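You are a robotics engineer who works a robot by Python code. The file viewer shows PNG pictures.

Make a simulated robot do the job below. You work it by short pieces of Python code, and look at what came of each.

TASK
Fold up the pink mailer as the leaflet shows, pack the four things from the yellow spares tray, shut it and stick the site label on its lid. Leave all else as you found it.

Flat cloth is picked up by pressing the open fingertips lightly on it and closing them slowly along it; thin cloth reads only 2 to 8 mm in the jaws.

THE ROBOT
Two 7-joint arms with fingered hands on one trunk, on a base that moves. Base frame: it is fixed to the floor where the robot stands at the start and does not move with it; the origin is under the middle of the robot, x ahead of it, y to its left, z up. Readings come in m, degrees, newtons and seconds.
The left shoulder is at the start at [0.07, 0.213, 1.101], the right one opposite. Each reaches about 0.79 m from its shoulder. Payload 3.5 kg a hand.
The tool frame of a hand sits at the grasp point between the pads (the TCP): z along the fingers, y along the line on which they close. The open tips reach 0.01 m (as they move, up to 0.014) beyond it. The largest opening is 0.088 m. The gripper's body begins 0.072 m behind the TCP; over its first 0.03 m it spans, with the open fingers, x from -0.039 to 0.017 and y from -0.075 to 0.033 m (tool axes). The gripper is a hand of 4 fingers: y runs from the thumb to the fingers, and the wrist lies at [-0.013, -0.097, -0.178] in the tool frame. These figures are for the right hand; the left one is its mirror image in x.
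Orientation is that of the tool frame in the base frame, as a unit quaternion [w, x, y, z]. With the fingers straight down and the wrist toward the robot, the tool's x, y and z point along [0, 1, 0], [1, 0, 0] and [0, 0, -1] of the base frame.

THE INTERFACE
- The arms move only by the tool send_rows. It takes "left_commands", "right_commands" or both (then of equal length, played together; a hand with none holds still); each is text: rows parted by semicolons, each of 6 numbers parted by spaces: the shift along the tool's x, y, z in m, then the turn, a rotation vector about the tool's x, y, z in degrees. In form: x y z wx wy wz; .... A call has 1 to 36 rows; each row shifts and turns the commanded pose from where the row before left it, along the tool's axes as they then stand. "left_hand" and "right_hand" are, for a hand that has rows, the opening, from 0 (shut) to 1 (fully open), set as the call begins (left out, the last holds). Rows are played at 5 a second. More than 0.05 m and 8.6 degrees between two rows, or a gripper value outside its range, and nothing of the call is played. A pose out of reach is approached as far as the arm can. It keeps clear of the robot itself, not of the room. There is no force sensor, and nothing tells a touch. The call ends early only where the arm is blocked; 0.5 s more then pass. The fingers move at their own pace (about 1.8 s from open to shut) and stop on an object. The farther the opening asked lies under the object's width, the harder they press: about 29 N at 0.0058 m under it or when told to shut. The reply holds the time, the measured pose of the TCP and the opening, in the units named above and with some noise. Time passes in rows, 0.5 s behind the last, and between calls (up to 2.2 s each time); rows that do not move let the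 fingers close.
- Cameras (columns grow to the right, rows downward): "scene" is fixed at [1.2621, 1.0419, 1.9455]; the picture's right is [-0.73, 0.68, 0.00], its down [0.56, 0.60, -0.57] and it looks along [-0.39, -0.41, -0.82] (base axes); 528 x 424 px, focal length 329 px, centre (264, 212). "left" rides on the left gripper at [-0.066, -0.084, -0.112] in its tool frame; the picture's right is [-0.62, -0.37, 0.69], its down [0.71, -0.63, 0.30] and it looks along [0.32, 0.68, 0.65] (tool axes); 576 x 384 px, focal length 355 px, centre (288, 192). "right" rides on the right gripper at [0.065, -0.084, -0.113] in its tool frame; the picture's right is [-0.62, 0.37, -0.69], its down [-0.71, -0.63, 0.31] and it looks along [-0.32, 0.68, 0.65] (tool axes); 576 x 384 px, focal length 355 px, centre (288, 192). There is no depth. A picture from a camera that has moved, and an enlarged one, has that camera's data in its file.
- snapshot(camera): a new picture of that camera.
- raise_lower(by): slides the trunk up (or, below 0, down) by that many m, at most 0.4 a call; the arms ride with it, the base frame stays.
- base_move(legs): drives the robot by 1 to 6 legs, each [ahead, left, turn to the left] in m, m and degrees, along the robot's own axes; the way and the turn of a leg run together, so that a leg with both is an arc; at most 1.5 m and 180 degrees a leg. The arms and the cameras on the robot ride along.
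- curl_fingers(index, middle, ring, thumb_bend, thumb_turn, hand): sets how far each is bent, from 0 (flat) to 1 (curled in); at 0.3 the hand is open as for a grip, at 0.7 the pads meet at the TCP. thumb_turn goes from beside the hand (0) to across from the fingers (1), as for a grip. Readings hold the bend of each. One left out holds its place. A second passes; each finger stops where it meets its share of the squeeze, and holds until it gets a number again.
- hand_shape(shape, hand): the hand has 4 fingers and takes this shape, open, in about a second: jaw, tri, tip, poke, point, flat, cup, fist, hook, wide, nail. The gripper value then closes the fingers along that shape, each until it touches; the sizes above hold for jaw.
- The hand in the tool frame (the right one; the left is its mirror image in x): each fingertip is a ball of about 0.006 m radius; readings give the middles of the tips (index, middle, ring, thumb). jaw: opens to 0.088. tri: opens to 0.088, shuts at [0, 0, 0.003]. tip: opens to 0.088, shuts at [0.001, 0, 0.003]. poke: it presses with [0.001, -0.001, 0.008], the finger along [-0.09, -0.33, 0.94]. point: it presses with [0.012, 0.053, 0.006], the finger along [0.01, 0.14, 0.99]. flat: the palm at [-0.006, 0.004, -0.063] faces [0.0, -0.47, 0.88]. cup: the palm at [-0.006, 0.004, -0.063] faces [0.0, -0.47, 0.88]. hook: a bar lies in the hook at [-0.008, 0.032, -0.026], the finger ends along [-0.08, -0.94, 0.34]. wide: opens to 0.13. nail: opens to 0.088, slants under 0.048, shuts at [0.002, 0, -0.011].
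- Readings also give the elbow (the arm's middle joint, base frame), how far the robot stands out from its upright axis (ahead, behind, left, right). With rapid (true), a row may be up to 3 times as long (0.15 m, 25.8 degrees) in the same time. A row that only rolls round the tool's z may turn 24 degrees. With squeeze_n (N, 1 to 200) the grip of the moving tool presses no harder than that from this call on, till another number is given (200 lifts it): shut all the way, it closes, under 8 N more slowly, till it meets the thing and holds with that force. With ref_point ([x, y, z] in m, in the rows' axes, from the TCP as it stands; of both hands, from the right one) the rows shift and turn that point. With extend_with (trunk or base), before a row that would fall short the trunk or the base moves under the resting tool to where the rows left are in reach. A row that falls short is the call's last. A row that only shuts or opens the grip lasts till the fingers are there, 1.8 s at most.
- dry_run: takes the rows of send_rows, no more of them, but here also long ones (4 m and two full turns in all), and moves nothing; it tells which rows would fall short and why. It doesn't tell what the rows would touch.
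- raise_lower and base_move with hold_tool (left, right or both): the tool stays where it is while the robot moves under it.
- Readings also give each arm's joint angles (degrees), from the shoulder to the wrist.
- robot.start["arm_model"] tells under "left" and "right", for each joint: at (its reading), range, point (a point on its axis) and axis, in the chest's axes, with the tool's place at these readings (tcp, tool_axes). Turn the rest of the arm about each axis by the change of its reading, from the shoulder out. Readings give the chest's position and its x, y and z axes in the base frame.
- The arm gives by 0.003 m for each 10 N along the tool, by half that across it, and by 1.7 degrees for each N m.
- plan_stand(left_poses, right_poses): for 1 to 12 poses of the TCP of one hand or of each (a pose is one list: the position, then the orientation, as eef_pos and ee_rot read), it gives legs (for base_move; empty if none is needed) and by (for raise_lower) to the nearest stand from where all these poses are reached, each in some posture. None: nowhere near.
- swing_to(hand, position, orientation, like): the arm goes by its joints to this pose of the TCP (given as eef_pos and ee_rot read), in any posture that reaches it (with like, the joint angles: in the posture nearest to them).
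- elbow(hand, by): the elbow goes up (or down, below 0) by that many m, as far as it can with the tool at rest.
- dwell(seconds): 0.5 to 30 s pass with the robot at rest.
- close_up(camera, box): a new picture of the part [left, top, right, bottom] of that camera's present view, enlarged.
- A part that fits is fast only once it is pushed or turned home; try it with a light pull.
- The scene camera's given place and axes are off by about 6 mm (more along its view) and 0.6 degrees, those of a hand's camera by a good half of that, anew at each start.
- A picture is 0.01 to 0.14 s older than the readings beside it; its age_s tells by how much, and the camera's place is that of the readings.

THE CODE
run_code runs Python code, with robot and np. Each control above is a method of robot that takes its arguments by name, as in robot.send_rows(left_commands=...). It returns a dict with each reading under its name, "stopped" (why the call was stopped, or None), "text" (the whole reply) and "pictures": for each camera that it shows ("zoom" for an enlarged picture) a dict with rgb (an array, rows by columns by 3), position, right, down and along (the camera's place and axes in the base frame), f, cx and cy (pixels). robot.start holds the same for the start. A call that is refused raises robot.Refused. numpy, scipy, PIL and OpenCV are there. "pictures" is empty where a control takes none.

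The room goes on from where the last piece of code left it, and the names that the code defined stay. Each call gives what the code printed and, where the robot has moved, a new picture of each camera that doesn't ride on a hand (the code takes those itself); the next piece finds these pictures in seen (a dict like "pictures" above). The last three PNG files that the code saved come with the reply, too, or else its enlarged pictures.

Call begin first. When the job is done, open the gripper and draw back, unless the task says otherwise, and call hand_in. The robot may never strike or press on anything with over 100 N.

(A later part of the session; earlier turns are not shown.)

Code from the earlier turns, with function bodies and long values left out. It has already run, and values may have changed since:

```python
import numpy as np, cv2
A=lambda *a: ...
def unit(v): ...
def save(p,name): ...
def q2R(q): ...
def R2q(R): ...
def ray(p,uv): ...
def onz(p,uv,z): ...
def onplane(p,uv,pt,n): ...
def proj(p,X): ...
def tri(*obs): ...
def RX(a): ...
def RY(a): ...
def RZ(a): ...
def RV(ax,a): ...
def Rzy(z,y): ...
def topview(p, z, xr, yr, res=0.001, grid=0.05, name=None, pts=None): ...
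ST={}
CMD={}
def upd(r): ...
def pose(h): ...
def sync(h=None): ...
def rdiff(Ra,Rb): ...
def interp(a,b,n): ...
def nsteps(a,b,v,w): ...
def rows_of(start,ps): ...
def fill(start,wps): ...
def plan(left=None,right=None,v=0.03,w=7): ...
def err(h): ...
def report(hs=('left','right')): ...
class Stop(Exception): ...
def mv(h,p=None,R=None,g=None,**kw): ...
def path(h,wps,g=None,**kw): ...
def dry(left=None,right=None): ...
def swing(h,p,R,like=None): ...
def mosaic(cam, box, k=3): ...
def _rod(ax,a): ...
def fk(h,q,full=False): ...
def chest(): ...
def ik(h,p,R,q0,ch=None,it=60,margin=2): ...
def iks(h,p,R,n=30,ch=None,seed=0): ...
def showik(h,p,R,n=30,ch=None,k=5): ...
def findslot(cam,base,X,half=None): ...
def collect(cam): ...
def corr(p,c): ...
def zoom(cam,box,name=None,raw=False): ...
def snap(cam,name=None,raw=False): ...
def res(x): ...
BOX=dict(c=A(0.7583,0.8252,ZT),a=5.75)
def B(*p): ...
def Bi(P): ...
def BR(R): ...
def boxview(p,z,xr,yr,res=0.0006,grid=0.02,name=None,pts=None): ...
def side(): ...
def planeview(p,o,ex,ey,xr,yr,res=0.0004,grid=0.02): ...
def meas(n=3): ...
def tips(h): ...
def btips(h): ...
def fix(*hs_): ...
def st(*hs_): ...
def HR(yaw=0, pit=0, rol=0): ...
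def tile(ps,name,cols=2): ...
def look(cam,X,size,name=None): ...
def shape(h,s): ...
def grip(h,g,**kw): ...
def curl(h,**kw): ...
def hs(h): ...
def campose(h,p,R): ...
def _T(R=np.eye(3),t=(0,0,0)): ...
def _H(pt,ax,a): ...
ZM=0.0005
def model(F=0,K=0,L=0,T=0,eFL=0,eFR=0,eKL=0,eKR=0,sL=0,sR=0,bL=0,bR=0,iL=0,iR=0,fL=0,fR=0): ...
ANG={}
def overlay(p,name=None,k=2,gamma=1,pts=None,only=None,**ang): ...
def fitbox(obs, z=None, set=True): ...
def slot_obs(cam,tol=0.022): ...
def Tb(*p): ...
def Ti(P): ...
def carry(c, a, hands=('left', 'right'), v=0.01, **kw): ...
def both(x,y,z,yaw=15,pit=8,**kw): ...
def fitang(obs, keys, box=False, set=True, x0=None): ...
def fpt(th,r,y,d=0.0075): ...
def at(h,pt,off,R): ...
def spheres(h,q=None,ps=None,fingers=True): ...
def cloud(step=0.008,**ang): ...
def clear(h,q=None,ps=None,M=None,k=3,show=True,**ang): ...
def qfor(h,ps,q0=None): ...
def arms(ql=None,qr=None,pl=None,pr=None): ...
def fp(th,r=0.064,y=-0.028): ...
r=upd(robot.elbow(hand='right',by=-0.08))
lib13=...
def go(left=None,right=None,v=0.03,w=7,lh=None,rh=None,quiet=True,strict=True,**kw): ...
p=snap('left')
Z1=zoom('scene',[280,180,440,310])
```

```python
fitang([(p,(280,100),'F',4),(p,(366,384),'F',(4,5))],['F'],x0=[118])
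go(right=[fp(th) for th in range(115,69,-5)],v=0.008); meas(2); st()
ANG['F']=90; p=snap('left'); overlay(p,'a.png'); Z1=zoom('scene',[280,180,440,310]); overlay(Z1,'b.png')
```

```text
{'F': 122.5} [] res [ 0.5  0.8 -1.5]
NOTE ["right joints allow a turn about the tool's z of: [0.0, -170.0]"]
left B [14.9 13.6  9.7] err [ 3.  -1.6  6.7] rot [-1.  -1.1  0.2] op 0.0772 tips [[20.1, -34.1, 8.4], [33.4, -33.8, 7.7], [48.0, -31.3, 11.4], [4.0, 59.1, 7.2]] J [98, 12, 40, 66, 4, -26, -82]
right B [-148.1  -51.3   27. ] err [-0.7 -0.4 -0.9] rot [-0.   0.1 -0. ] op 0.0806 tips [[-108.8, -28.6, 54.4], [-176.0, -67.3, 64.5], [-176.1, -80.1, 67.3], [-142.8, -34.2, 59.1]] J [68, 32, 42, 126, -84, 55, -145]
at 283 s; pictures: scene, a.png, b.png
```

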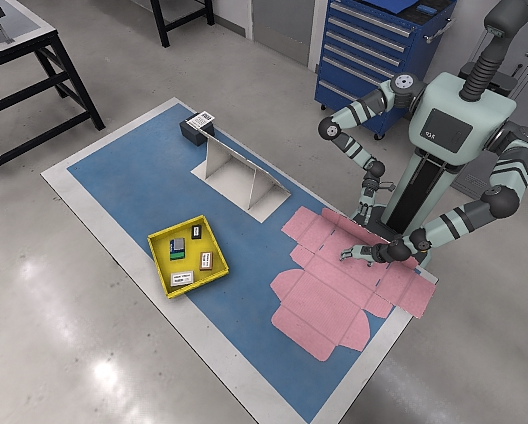

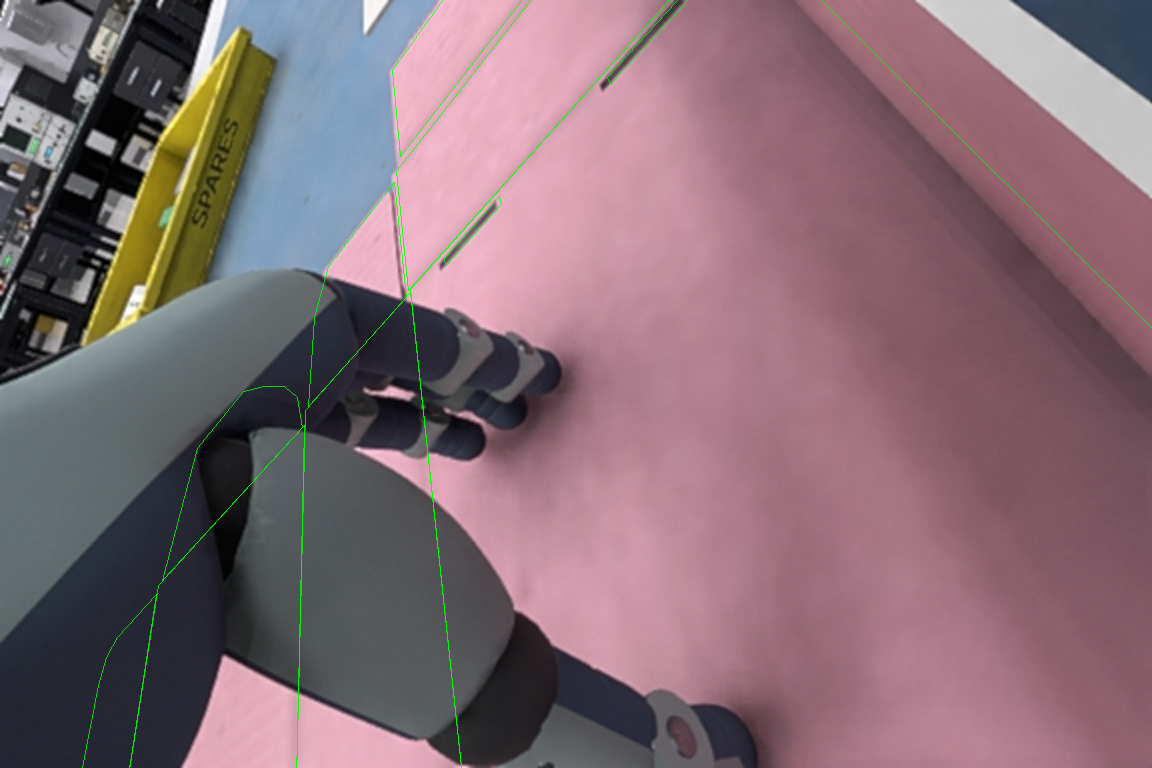

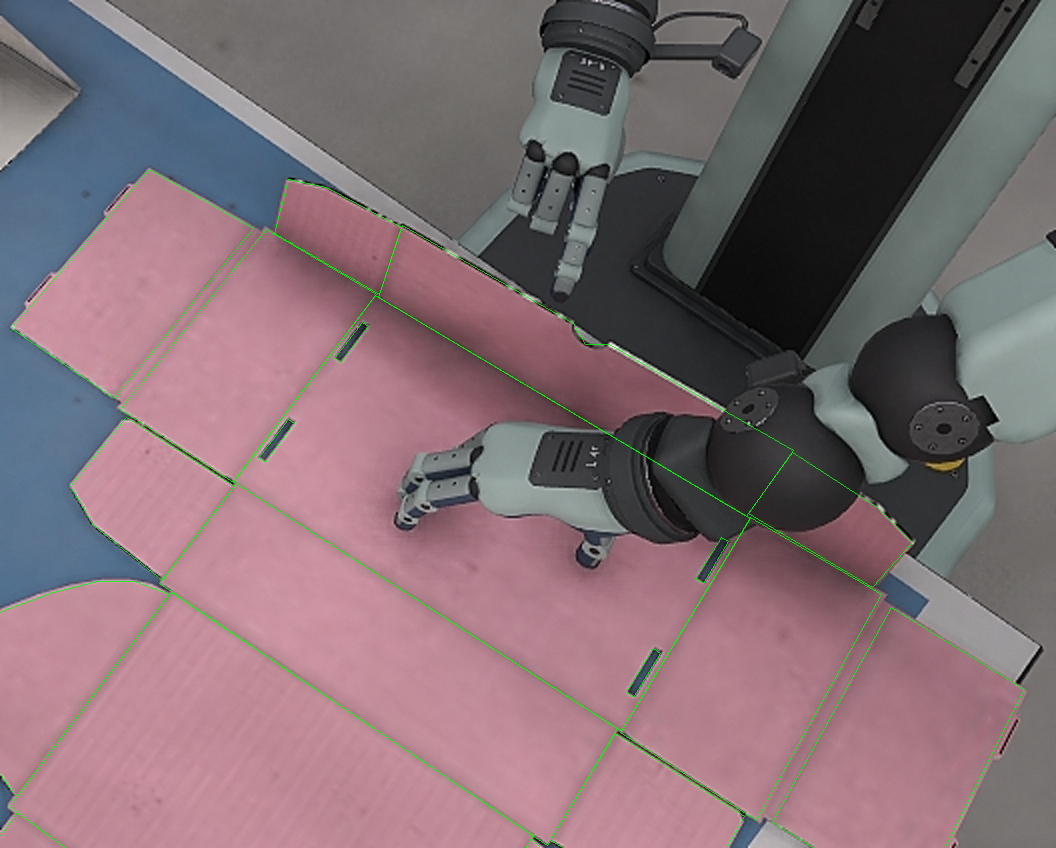

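```python
def best(h,ps,n=25,pref=None):
    o=iks(h,ps[0],ps[1],n); s=1 if h=='left' else -1
    if not o: print('no IK'); return None
    def sc(x):
        mg,q,el=x; return min(mg,35)-0.15*abs(q[2]-55)-0.1*abs(q[4])
    o.sort(key=lambda x:-sc(x)); return o[0][1]
go(right=[(CMD['right'][0]+A(-0.01,-0.03,0.08),None)])
shape('right','jaw'); grip('right',0.5)
ps=(B(-0.079,-0.045,0.14),HR(0)); q=best('right',ps); print(q)
swing('right',*ps,like=q)
go(left=[(B(0.012,0.015,0.03),None),(B(0.03,0.16,0.16),HR(-55))])
fix('right'); st(); fitbox(slot_obs('scene'))
dry(right=[(B(-0.080,-0.045,0.058),HR(0)),(B(-0.080,0.055,0.058),HR(0))])
overlay(snap('right'),'a.png')
```

```text
NOTE ["right joints allow a turn about the tool's z of: [0.0, 0.0]"]
NOTE ["right joints allow a turn about the tool's z of: [0.0, 0.0]"]
[126.7332  10.7191  52.7476 111.2574  50.9009  13.1581   0.581 ]
right pos [0.5699 0.7953 0.9812] err mm [-0.3  1.3 -0.8] rot [0.2 0.  0.1] open 0.0448 J [127, 11, 52, 112, 50, 14, 1]
NOTE ["left joints allow a turn about the tool's z of: [80.0, -130.0]"]
NOTE ["right joints allow a turn about the tool's z of: [70.0, -210.0]"]
left B [ 28.8 159.8 160.1] err [-1.2 -0.2  0.1] rot [-0.3 -0.2  0.3] op 0.0873 tips [[52.3, 117.9, 158.1], [65.4, 124.0, 157.6], [76.9, 131.4, 160.7], [0.7, 200.6, 158.6]] J [127, 33, 35, 89, 16, -23, -70]
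right B [-79.  -46.8 140.1] err [ 0.  -1.8  0.1] rot [ 0.1  0.1 -0.2] op 0.0448 tips [[-51.1, -41.8, 137.7], [-50.7, -55.5, 136.5], [-50.5, -69.5, 139.5], [-107.1, -46.5, 136.8]] J [128, 11, 52, 113, 50, 13, 2]
box [0.6402 0.8517 9.8911] res mm [-0.2 -0.1  0.1  0.2  0.1 -0. ]
every row is in reach
right fingertips at the last pose, as now bent (base frame): [[0.579, 0.9, 0.898], [0.581, 0.886, 0.898], [0.584, 0.872, 0.901], [0.523, 0.885, 0.898]]
at 298 s; pictures: scene, a.png
```

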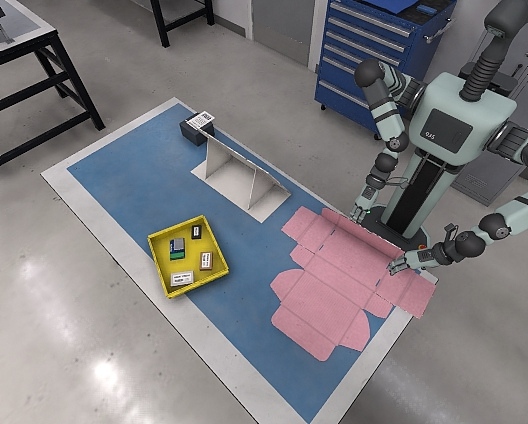

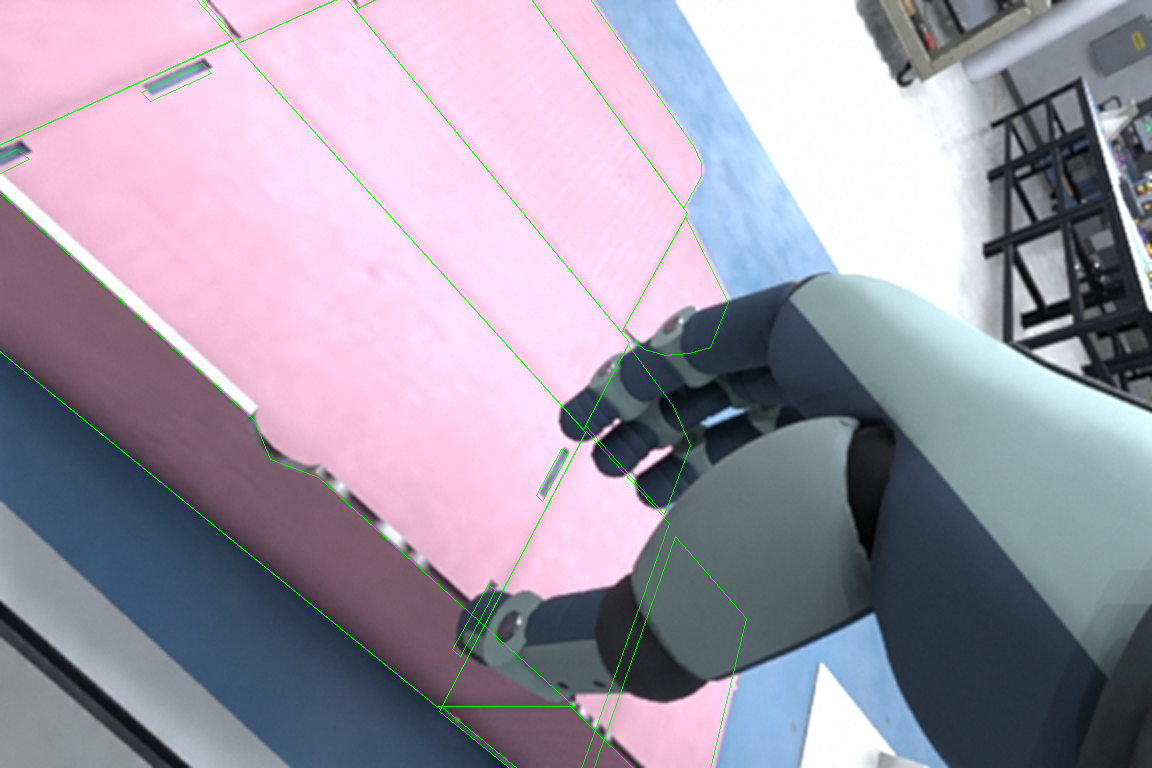

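```python
lib13=lib13.replace("if l.split(':')[0] not in robot.start]","if l.split(':')[0] not in robot.start and 'joints allow' not in l]")
open('lib.py','a').write(lib13); exec(lib13)
mv('right',B(-0.078,-0.04,0.05),v=0.015)
grip('right',0.0,squeeze_n=20); meas(2); st('right')
c0=Ti(BOX['c'])
carry(Tb(c0[0],c0[1]+0.05,0),BOX['a'],hands=('right',),v=0.008); 
print(BOX); fitbox(slot_obs('scene',0.03),set=False)
overlay(zoom('scene',[270,190,470,390]),'a.png')
```

```text
right B [-78.9 -42.1  50.5] err [-0.9 -2.1  0.5] rot [ 0.   0.1 -0.1] op 0.0001 tips [[-76.1, -36.5, 48.1], [-75.8, -50.5, 47.0], [-75.8, -65.4, 50.3], [-85.6, -41.7, 47.7]] J [116, 6, 46, 109, 45, 25, 1]
{'c': array([0.637 , 0.9016, 0.842 ]), 'a': np.float64(9.891129087014258)}
box [ 0.6456  0.8879 -1.0213] res mm [-0.3 -0.2  0.2  0.2  0.2  0.1]
at 306 s; pictures: scene, a.png
```

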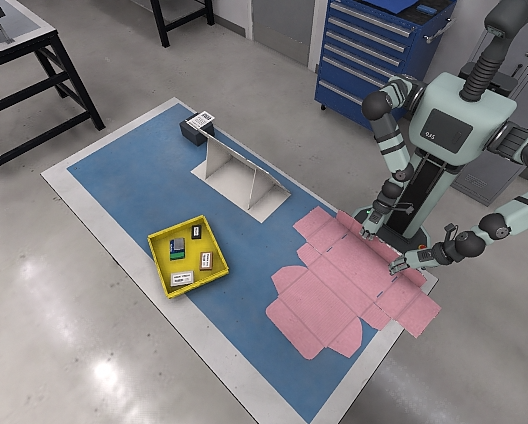

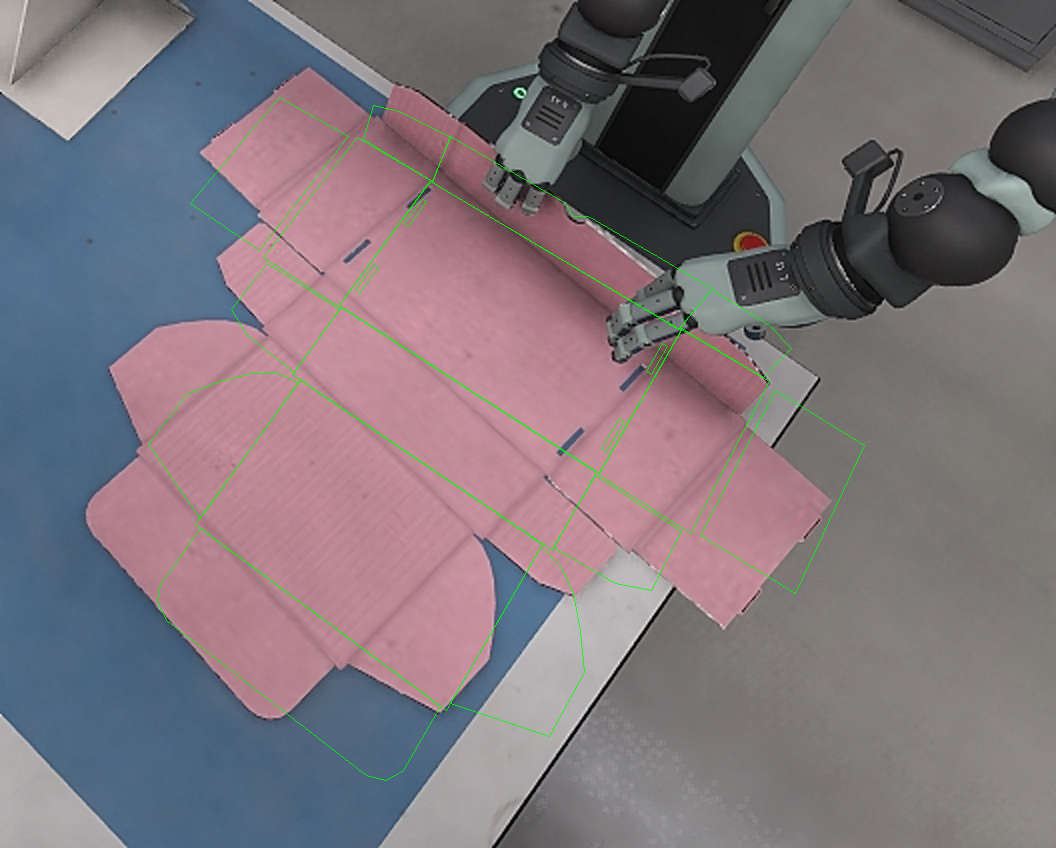

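```python
fitbox(slot_obs('scene',0.03)); fitbox(slot_obs('scene'))
grip('right',0.4); 
mv('right',CMD['right'][0]+A(0,0,0.05))
fitbox(slot_obs('scene'))
pl=(B(-0.078,0.095,0.10),HR(-10)); pr=(B(-0.078,-0.09,0.10),HR(10))
ql=qfor('left',pl); qr=qfor('right',pr); print(ql,qr); arms(ql,qr,pl,pr)
go(left=[(B(-0.078,0.12,0.14),HR(-10)),pl],right=[pr,pr],lh=0.4); fix('left','right'); st()
tile([overlay(snap('left'),k=1),overlay(snap('right'),k=1)],'a.png')
```

```text
box [ 0.6456  0.8879 -1.0387] res mm [-0.3 -0.2  0.2  0.1  0.1  0.1]
box [ 0.6456  0.8879 -1.006 ] res mm [-0.  -0.1 -0.3 -0.1  0.2  0.2  0.1  0.1]
box [ 0.6456  0.8879 -1.029 ] res mm [-0.  -0.1 -0.3 -0.1  0.2  0.2  0.2  0.1]
[126.282   31.2434  37.5677 116.1735  31.747   17.9364 -29.2065] [122.387    7.0906  49.5488 111.1756  48.9157  18.5584   4.1652]
arms 38 ('cam', 'cam')
left B [-79.6  94.9  99.5] err [-1.6 -0.1 -0.5] rot [-0.2  0.1 -0. ] op 0.0343 tips [[-58.0, 85.8, 96.6], [-55.1, 100.0, 96.6], [-51.6, 114.4, 97.6], [-103.3, 98.8, 96.1]] J [127, 31, 37, 117, 31, 18, -28]
right B [-78.8 -89.8 101.2] err [-0.8  0.2  1.2] rot [-0.4 -0.1 -0.4] op 0.0345 tips [[-57.1, -80.0, 98.4], [-54.5, -95.8, 98.7], [-51.4, -108.8, 102.1], [-102.3, -94.1, 97.9]] J [122, 7, 50, 112, 50, 19, 5]
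at 313 s; pictures: scene, a.png
```

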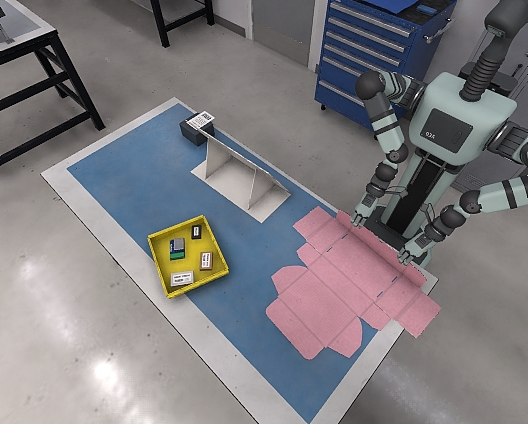

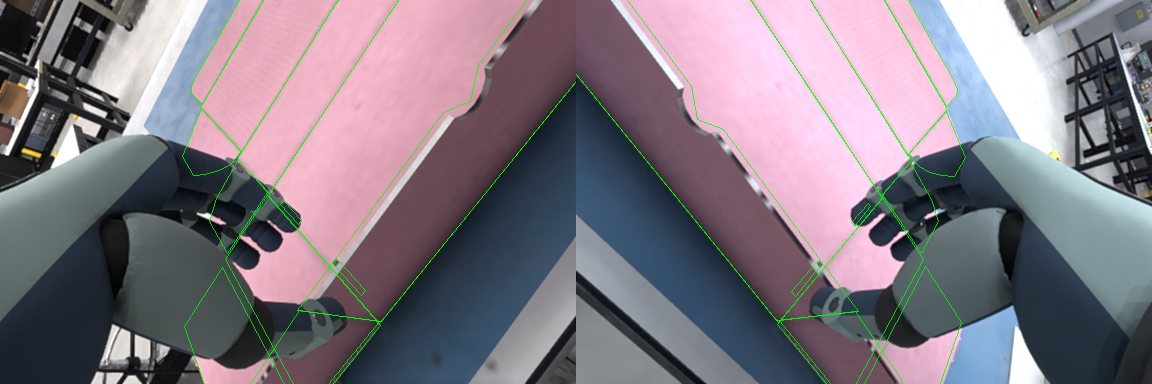

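```python
go(left=[(B(-0.079,0.095,0.055),None)],right=[(B(-0.079,-0.09,0.055),None)],v=0.015)
go(left=[None],right=[None],lh=0,rh=0,squeeze_n=20); meas(1); st()
print(Ti(BOX['c']))
carry(Tb(0.135,-0.168,0),8.0,v=0.008); 
print(BOX); fitbox(slot_obs('scene',0.03),set=False); st()
overlay(zoom('scene',[270,200,490,410]),'a.png')
```

```text
left B [-82.   95.   55.6] err [-3.   0.   0.6] rot [-0.2  0.1 -0.1] op 0.0 tips [[-78.8, 89.4, 51.1], [-77.9, 103.0, 53.5], [-79.1, 118.9, 55.2], [-88.3, 95.0, 53.7]] J [120, 30, 36, 115, 27, 24, -32]
right B [-78.4 -90.3  54.3] err [ 0.6 -0.3 -0.7] rot [-0.2 -0.3 -0.4] op 0.0009 tips [[-75.0, -85.8, 51.8], [-73.6, -99.1, 53.3], [-73.8, -112.8, 54.0], [-85.3, -90.4, 52.8]] J [116, 5, 47, 109, 47, 25, 4]
[ 0.1429 -0.2328  0.    ]
{'c': array([0.6336, 0.9521, 0.842 ]), 'a': 8.0}
box [ 0.6283  0.9543 10.8567] res mm [-0.   0.6  1.1  0.3 -1.1 -1.1]
left B [-82.4  94.9  56.1] err [-3.4 -0.1  1.1] rot [-0.2  0.  -0.6] op 0.0 tips [[-79.1, 89.2, 51.6], [-78.4, 104.4, 53.3], [-79.3, 117.4, 55.4], [-88.6, 95.0, 54.2]] J [124, 38, 31, 122, 30, 28, -27]
right B [-77.9 -88.7  53.8] err [ 1.1  1.3 -1.2] rot [-0.2 -0.1 -0.2] op 0.0009 tips [[-74.5, -84.2, 51.3], [-73.0, -97.5, 52.7], [-73.2, -111.1, 53.5], [-84.1, -89.7, 51.9]] J [115, 0, 48, 102, 42, 21, -5]
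at 319 s; pictures: scene, a.png
```

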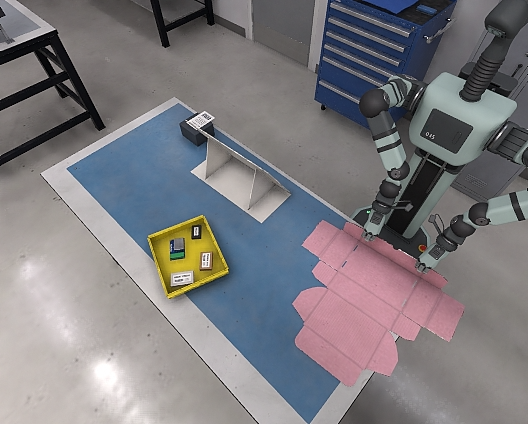

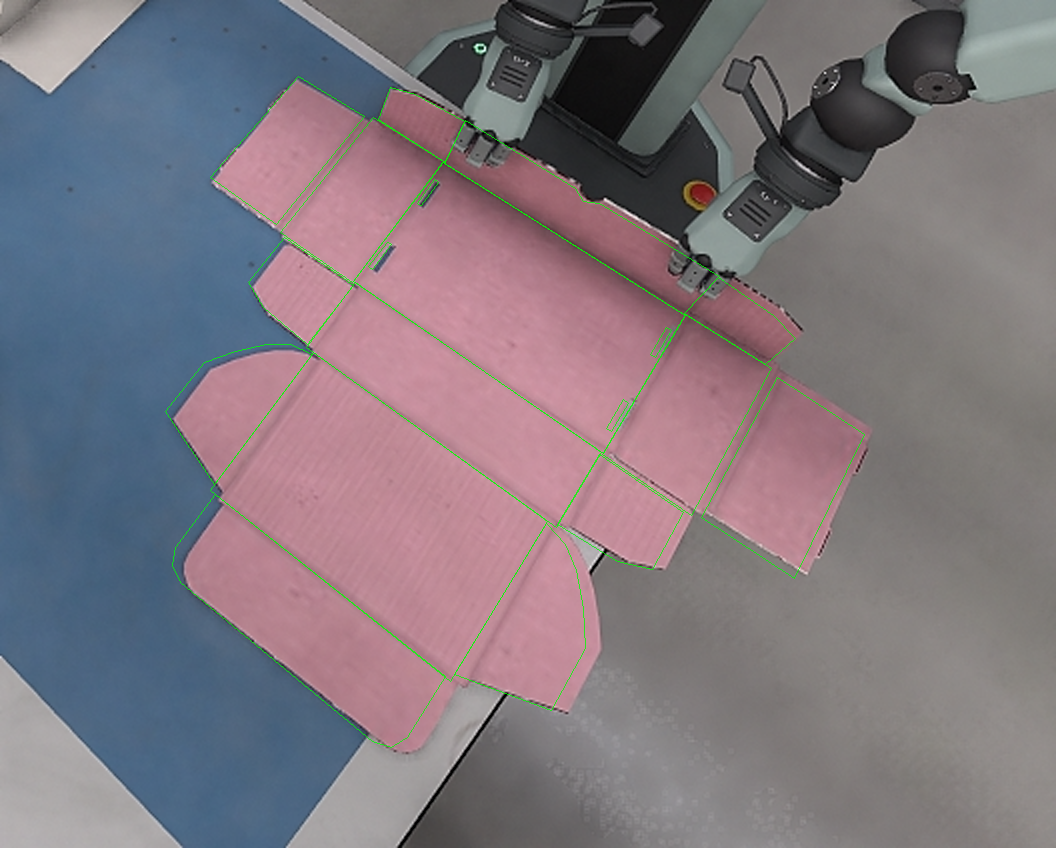

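```python
lib14=r'''
def pinkness(im):
    im=np.asarray(im).astype(np.float32); return (im[...,0]-im[...,1])/(im[...,0]+8)
def slot_obs(cam,tol=0.022):
    base=snap(cam); out=[]
    for Q in[(.042,.1165,.0015),(-.042,.1165,.0015),(.042,-.1165,.0015),(-.042,-.1165,.0015)]:
        X=B(Q); uv=proj(base,X); H,W=base['rgb'].shape[:2]
        if not(25<uv[0]<W-25 and 20<uv[1]<H-20) or np.dot(X-base['position'],base['along'])<0.03: continue
        z=look(cam,X,0.09); pk=pinkness(cv2.GaussianBlur(np.asarray(z['rgb']).astype(np.float32),(0,0),1.0))
        m=(pk<0.09).astype(np.uint8)
        n,lab,sta,cen=cv2.connectedComponentsWithStats(m); e=proj(z,X); best=None
        dist=np.linalg.norm(A(z['position'])-X); exp=z['f']**2*0.03*0.004/dist**2
        for i in range(1,n):
            x,y,ww,hh,ar=sta[i]
            if x==0 or y==0 or x+ww>=m.shape[1] or y+hh>=m.shape[0] or ar<0.2*exp or ar>2.0*exp: continue
            d=np.linalg.norm(cen[i]+0.5-e)*dist/z['f']
            if d<tol and (best is None or d<best[0]): best=(d,cen[i]+0.5)
        if best: out.append((z,best[1],Q))
    return out
def best(h,ps,n=25,ch=None):
    o=iks(h,ps[0],ps[1],n,ch)
    if not o: print('no IK'); return None
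    def sc(x):
        mg,q,el=x; return min(mg,35)-0.15*abs(q[2]-55)-0.1*abs(q[4])
    o.sort(key=lambda x:-sc(x)); return o[0][1]
def sview(name='a.png',size=0.75,c=(0.05,0,0.05),**kw):
    p=look('scene',B(c),size); overlay(p,name,**kw); return p
'''
open('lib.py','a').write(lib14); exec(lib14)
go(left=[None],right=[None],lh=0.4,rh=0.4,squeeze_n=200)
go(left=[(B(-0.079,0.11,0.13),None),(B(-0.10,0.22,0.16),HR(-40))],right=[(B(-0.079,-0.10,0.13),None),(B(-0.10,-0.16,0.16),HR(40))])
r=upd(robot.base_move(legs=[[0.135,0.12,-1.5]])); sync(); print(ST['robot x, y, heading'],r['stopped'])
fitbox(slot_obs('scene')); print(Ti(BOX['c'])); st()
Z1=sview()
```

```text
[0.1944, 0.9291, 1.9] None
box [0.6316 0.9553 9.4269] res mm [-0.2 -0.  -0.5 -0.2  0.4  0.3  0.3  0. ]
[ 0.1332 -0.1647  0.    ]
left B [ 60.4 309.1 160.8] err [0. 0. 0.] rot [0. 0. 0.] op 0.0357 tips [[74.0, 289.3, 157.9], [84.8, 299.2, 157.4], [94.3, 309.2, 160.3], [42.8, 325.9, 159.0]] J [160, 70, 16, 115, 40, -14, -83]
right B [ 43.1 -71.6 160.7] err [0. 0. 0.] rot [0. 0. 0.] op 0.0336 tips [[59.1, -53.1, 157.7], [66.8, -64.8, 158.1], [75.4, -75.7, 160.6], [23.7, -85.9, 158.1]] J [130, 28, 48, 115, 28, 1, -48]
at 325 s; pictures: scene, a.png
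```

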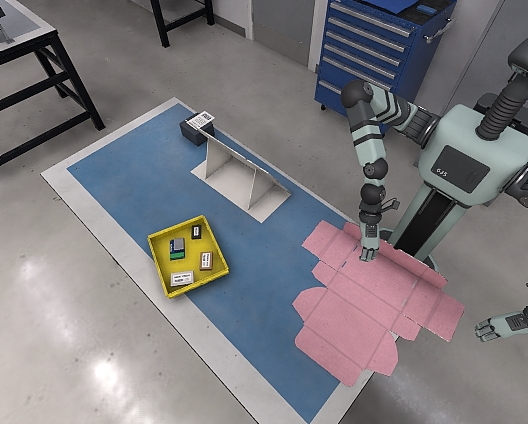

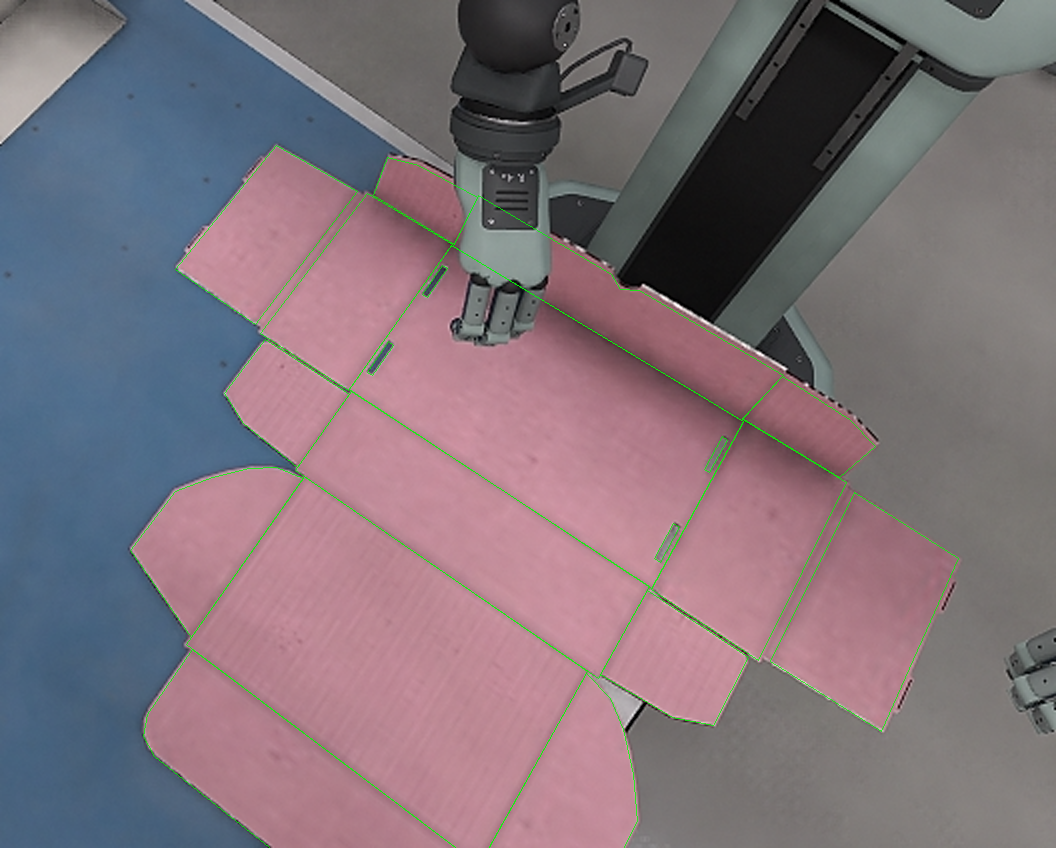

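```python
lib15=r'''
def Mlid(K,L): return _H((.079,0,ZM),(0,-1,0),K)@_H((.158,0,ZM),(0,-1,0),L)
def ap(M,p): return M[:3,:3]@A(p)+M[:3,3]
'''
open('lib.py','a').write(lib15); exec(lib15)
shape('left','flat'); meas(2); hs('left'); FL={'left':A(ST['left_fingertips'])[1]}
def s1(K,y=0.152,dz=None):
    L=min(K,26)/26*16 if K>0 else 0; M=Mlid(max(K,0),L)
    yaw=np.interp(K,[0,40,88],[-60,-70,-85]); pit=np.interp(K,[0,40,88],[-22,-30,-30])
    d=np.interp(K,[0,20,88],[-0.022,-0.012,-0.002]) if dz is None else dz
    return at('left',ap(M,(0.25,y,d)),FL['left'],HR(yaw,pit)),L
pr=(B(0.005,0.02,0.003),HR(60)); qr=qfor('right',pr); print(qr)
for zc in (1.18,1.10):
  ch=(A(ST['chest position'])*A(1,1,0)+A(0,0,zc),chest()[1]); 
  print(zc,[np.round(best('left',s1(K)[0],12,ch)) for K in (0,40,88)], best('right',pr,12,ch))
q=None
for K in (0,10,20,40,60,88):
    ps,L=s1(K); q=qfor('left',ps,q); print(K,np.round(q),end=' '); clear('left',q,ps,K=K,L=L); 
clear('right',qr,pr,K=88,L=18)
ps,L=s1(0,0.156,-0.033); print(Ti(ps[0]+A(ST['left_fingertips'])@ps[1].T), Bi(ps[0]+A(ST['left_fingertips'])@ps[1].T))
```

```text
left flat 0.0 [0.0, 0.0, 0.0, 0.24, 0.0] [[-10.0, 81.7, -21.1], [9.4, 89.0, -15.9], [27.3, 81.4, -20.7], [-35.8, 47.8, -39.8]]
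[104.3184  13.4485  44.4584 104.6547  11.1763   8.4696 -71.9151]
1.18 [array([  67.,   41.,   69.,   49.,   -7.,  -36., -103.]), array([  83.,   58.,   69.,   75.,    1.,  -42., -107.]), array([  95.,   75.,   66.,   99.,   18.,  -47., -120.])] [ 97.5134  19.1517  55.6013 104.3682  21.3259   9.7396 -77.9624]
1.1 [array([  79.,   50.,   68.,   67.,    3.,  -31., -104.]), array([  94.,   63.,   71.,   82.,   12.,  -41., -106.]), array([ 105.,   78.,   72.,  103.,   29.,  -49., -115.])] [104.9776  23.2933  65.3016 110.0387  32.7608   5.1193 -71.895 ]
0 [ 71.  37.  47.  45. -29. -34. -83.] left [('cam', 'iL', -10), ('palm', 'fL', 32), ('palm', 'eKL', 49)]
10 [ 77.  40.  45.  50. -30. -36. -83.] left [('cam', 'iL', 25), ('palm', 'fL', 32), ('palm', 'eKL', 60)]
20 [ 85.  44.  42.  59. -30. -36. -84.] left [('palm', 'fL', 36), ('cam', 'iL', 60), ('thenar', 'eKL', 67)]
40 [ 96.  51.  36.  72. -31. -39. -86.] left [('palm', 'fL', 42), ('thenar', 'fL', 75), ('thenar', 'eKL', 79)]
60 [109.  56.  28.  84. -27. -42. -91.] left [('palm', 'fL', 44), ('thenar', 'fL', 79), ('thenar', 'eKL', 95)]
88 [ 124.   61.   15.   99.  -22.  -46. -101.] left [('palm', 'fL', 43), ('thenar', 'fL', 82), ('thenar', 'eKL', 110)]
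right [('cam', 'F', 24), ('palm', 'K', 32), ('fore', 'T', 33)]
[[ 0.3456  0.0112 -0.0309]
 [ 0.3664  0.0155 -0.033 ]
 [ 0.3758  0.0331 -0.0314]
 [ 0.3022  0.0274 -0.0263]] [[ 0.2288  0.1538 -0.0309]
 [ 0.25    0.156  -0.033 ]
 [ 0.2611  0.1726 -0.0314]
 [ 0.1873  0.1743 -0.0263]]
at 327 s; pictures: scene
```

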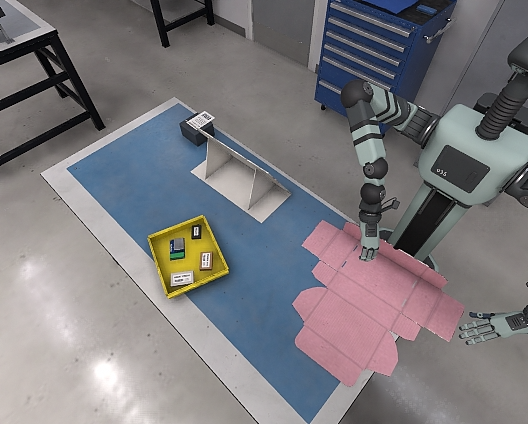

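```python
def s1(K,y=0.15,dz=None):
    L=min(K,26)/26*16 if K>0 else 0; M=Mlid(max(K,0),L)
    yaw=np.interp(K,[0,40,88],[-72,-75,-85]); pit=np.interp(K,[0,40,88],[-20,-28,-30])
    d=np.interp(K,[0,20,88],[-0.018,-0.010,-0.002]) if dz is None else dz
    return at('left',ap(M,(0.252,y,d)),FL['left'],HR(yaw,pit)),L
upd(robot.raise_lower(by=-0.07,hold_tool='both')); meas(2); sync(); st(); print(ST['chest position'])
pre=[s1(0,0.215,0.06)[0],s1(0,0.215,-0.026)[0],s1(0,0.160,-0.026)[0]]
q=None
for ps in pre:
    q=qfor('left',ps,q); print(np.round(q),end=' '); clear('left',q,ps)
dry(left=pre+[s1(K)[0] for K in (10,20,40,60,88)])
```

```text
left B [ 60.6 309.  160.5] err [0. 0. 0.] rot [0. 0. 0.] op 0.0 tips [[113.5, 246.1, 182.0], [132.1, 255.2, 176.7], [138.7, 273.5, 181.4], [71.9, 251.0, 200.7]] J [168, 66, 19, 113, 46, -22, -79]
right B [ 43.2 -71.5 160.3] err [0. 0. 0.] rot [0. 0. 0.] op 0.0336 tips [[59.2, -53.1, 157.3], [67.0, -64.8, 157.7], [75.5, -75.7, 160.2], [23.8, -85.8, 157.8]] J [138, 28, 51, 113, 32, -9, -45]
[0.1985, 0.9314, 1.1118]
[ 91.  45.  49.  44. -13. -62. -91.] left [('cam', 'iL', 122), ('palm', 'fL', 124), ('thenar', 'iL', 133)]
[ 70.  33.  64.  16. -12. -72. -98.] left [('cam', 'iL', 87), ('palm', 'fL', 95), ('palm', 'eKL', 107)]
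[ 76.  35.  50.  33. -26. -57. -84.] left [('cam', 'iL', 40), ('palm', 'fL', 41), ('palm', 'eKL', 71)]
every row is in reach
left fingertips at the last pose, as now bent (base frame): [[0.646, 1.118, 1.013], [0.667, 1.113, 1.013], [0.682, 1.126, 1.013], [0.612, 1.148, 1.013]]
at 330 s; pictures: scene
```

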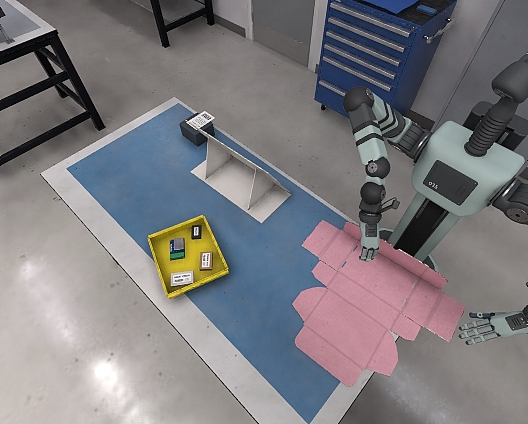

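```python
pre=[s1(0,0.205,0.06)[0],s1(0,0.200,-0.026)[0],s1(0,0.160,-0.026)[0]]
go(right=[(B(0.005,0.02,0.10),HR(60)),(B(0.005,0.02,0.03),HR(60))],left=[pre[0],pre[0]],rh=0.9); fix('left','right')
mv('right',B(0.005,0.02,0.004),v=0.006)
go(left=[pre[1]],v=0.015); meas(1); st(); clear('left'); a=overlay(snap('left'),k=1)
go(left=[pre[2]],v=0.008); meas(1); st(); clear('left'); clear('right')
tile([a,overlay(snap('left'),k=1)],'a.png')
```

```text
left B [217.  274.7 -71.9] err [-1.9  3.2 -0.5] rot [-0.1 -0.  -0.1] op 0.0 tips [[228.9, 205.6, -24.0], [250.0, 203.3, -26.3], [264.4, 217.2, -24.5], [193.5, 234.1, -17.9]] J [74, 38, 59, 29, -15, -64, -95]
right B [ 7.  18.2 10.7] err [ 2.  -1.8  6.7] rot [ 1.1 -0.5  0.2] op 0.0755 tips [[25.7, 60.8, 9.1], [37.2, 53.7, 8.1], [49.5, 46.5, 12.1], [-14.5, -20.9, 7.9]] J [116, 17, 48, 111, 15, 4, -66]
left [('cam', 'iL', 73), ('palm', 'fL', 82), ('palm', 'eKL', 93)]
left B [217.6 232.9 -70.8] err [-1.3  1.4  0.6] rot [-0.1  0.2 -0.1] op 0.0 tips [[229.6, 163.6, -23.0], [250.7, 161.4, -25.5], [265.1, 175.2, -23.7], [194.3, 192.1, -16.7]] J [78, 38, 54, 40, -15, -55, -93]
right B [ 7.6 20.8 10.6] err [2.6 0.8 6.6] rot [ 0.8 -0.5  0.1] op 0.0781 tips [[26.4, 63.3, 8.9], [39.0, 57.0, 8.5], [50.2, 49.0, 11.8], [-15.5, -17.6, 7.6]] J [116, 17, 48, 111, 15, 4, -66]
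left [('cam', 'iL', 40), ('palm', 'fL', 43), ('palm', 'eKL', 68)]
right [('cam', 'F', 31), ('flange', 'F', 48), ('J7', 'F', 50)]
at 340 s; pictures: scene, a.png
```

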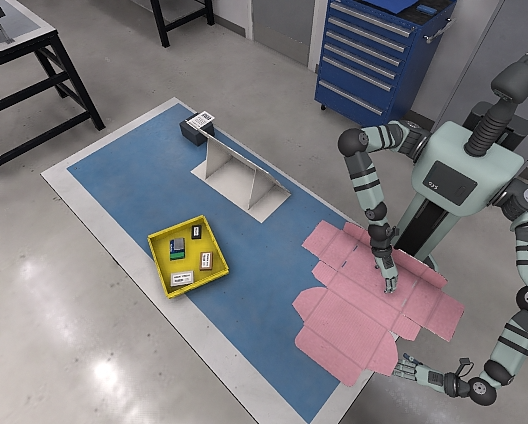

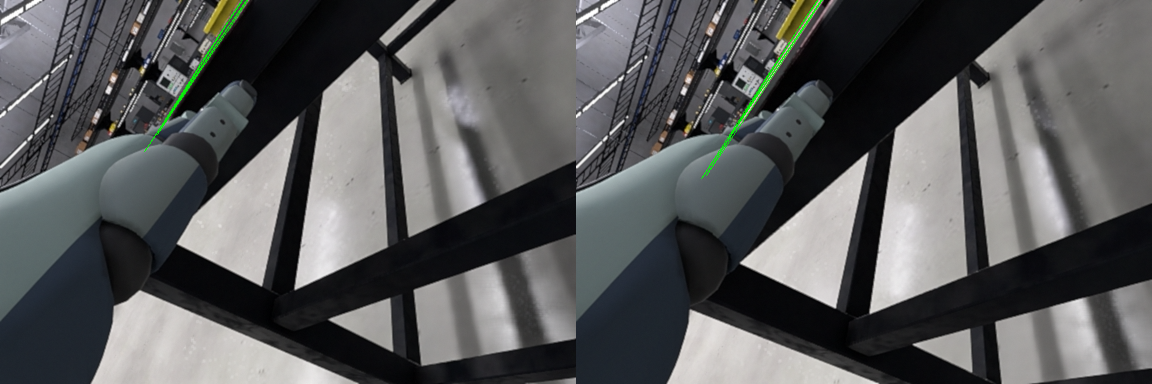

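```python
wp=[s1(0,0.159,-0.012)[0],s1(4,0.157)[0],s1(8,0.153)[0]]+[s1(K)[0] for K in (12,16,20,25,30)]
go(left=wp,v=0.012); meas(1); st()
ANG.update(K=28,L=16,fL=10)
Z1=sview(size=0.8,c=(0.12,0,0.05)); overlay(snap('right'),'b.png')
```

```text
left B [189.2 219.3  47.7] err [-1.4  1.6 -0.1] rot [ 0.1  0.1 -0.1] op 0.0 tips [[197.1, 154.6, 103.3], [218.1, 151.4, 100.7], [232.9, 164.9, 101.7], [163.3, 185.6, 104.4]] J [102, 50, 44, 69, -13, -49, -91]
right B [ 9.3 21.7  9.7] err [4.3 1.7 5.7] rot [ 0.8 -0.5  0.1] op 0.0739 tips [[28.1, 64.2, 8.0], [40.2, 57.2, 7.4], [51.8, 49.9, 10.9], [-13.0, -15.1, 6.5]] J [116, 17, 48, 111, 15, 4, -66]
at 344 s; pictures: scene, a.png, b.png
```

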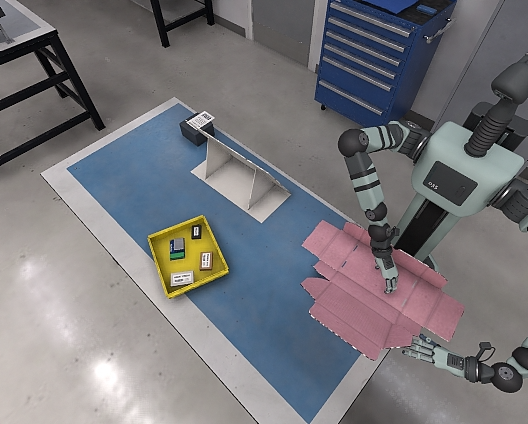

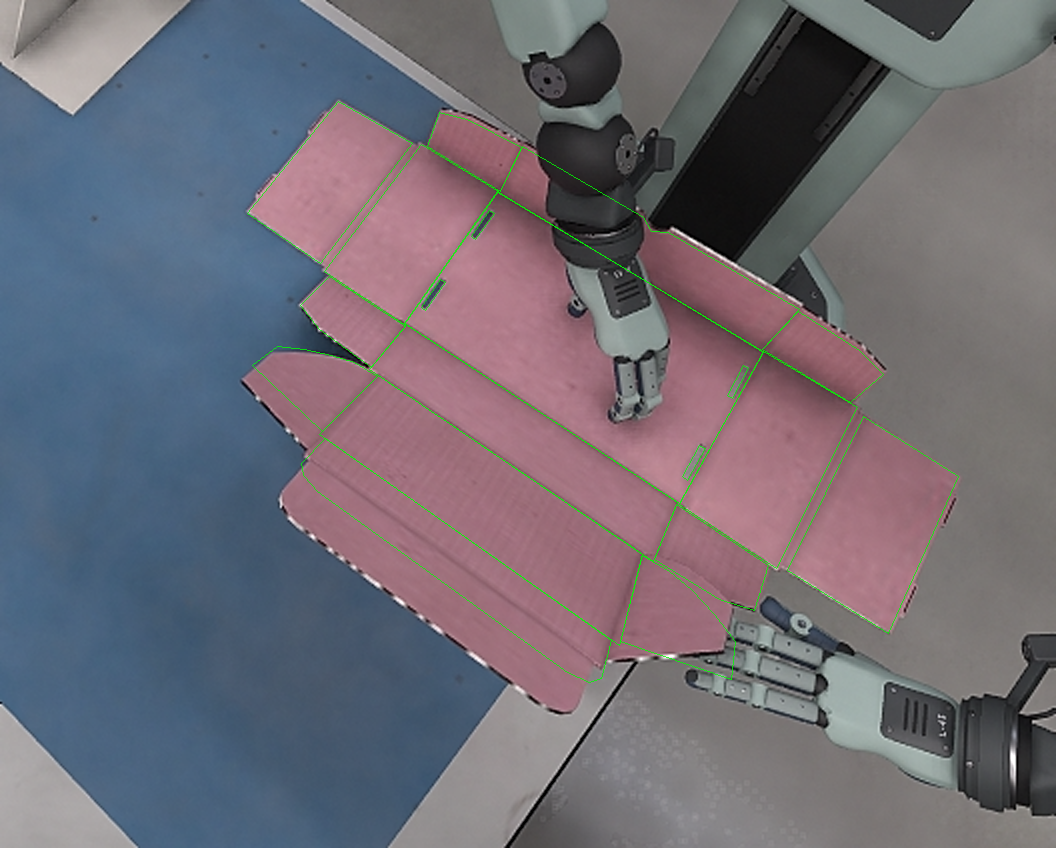

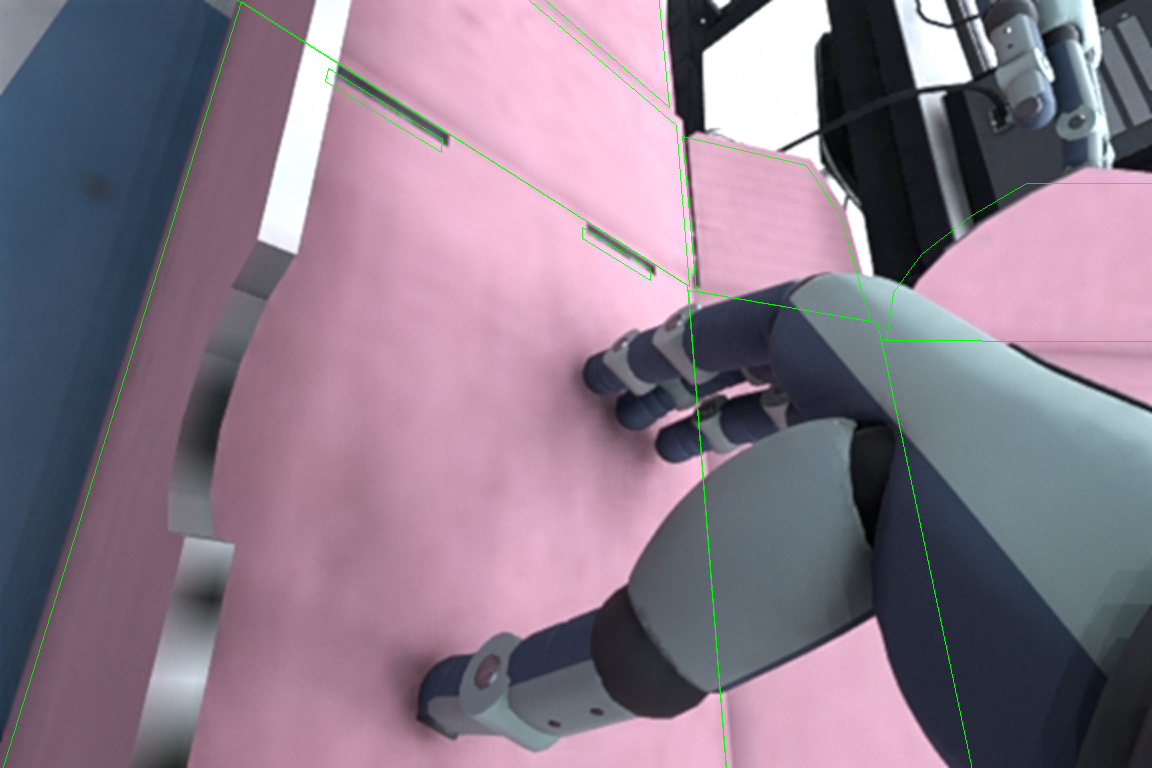

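```python
FI=A(ST['left_fingertips'])[0]
def s1(K,y=0.118,d=-0.009,L=11):
    M=Mlid(K,L); yaw=np.interp(K,[0,40,88],[-72,-78,-86]); pit=np.interp(K,[0,40,88],[-20,-30,-30])
    return at('left',ap(M,(0.25,y,d)),FI,HR(yaw,pit))
print(np.linalg.inv(Mlid(29,9))@np.r_[Bi(tips('left')[0]),1])
wp=[s1(33,0.14,-0.006),s1(36,0.125,-0.008)]+[s1(K) for K in range(40,61,5)]
go(left=wp,v=0.012); meas(1); st()
ANG.update(K=60,L=11,fL=15)
Z1=sview(size=0.8,c=(0.08,0,0.08)); overlay(snap('right'),'b.png')
```

```text
[0.2364 0.1546 0.0211 1.    ]
left B [156.9 181.4  93.2] err [-1.2  2.4  0.5] rot [-0.4 -0.  -0.2] op 0.0806 tips [[155.1, 121.6, 152.4], [175.4, 115.3, 148.2], [192.8, 126.3, 152.2], [126.3, 155.8, 151.7]] J [108, 53, 45, 78, -12, -51, -91]
right B [ 8.2 19.4  9.3] err [ 3.2 -0.6  5.3] rot [ 0.7 -0.5 -0.2] op 0.0738 tips [[27.2, 61.8, 7.5], [38.5, 53.8, 6.1], [50.8, 47.4, 10.5], [-13.0, -17.2, 6.6]] J [116, 17, 48, 111, 16, 3, -65]
at 348 s; pictures: scene, a.png, b.png
```

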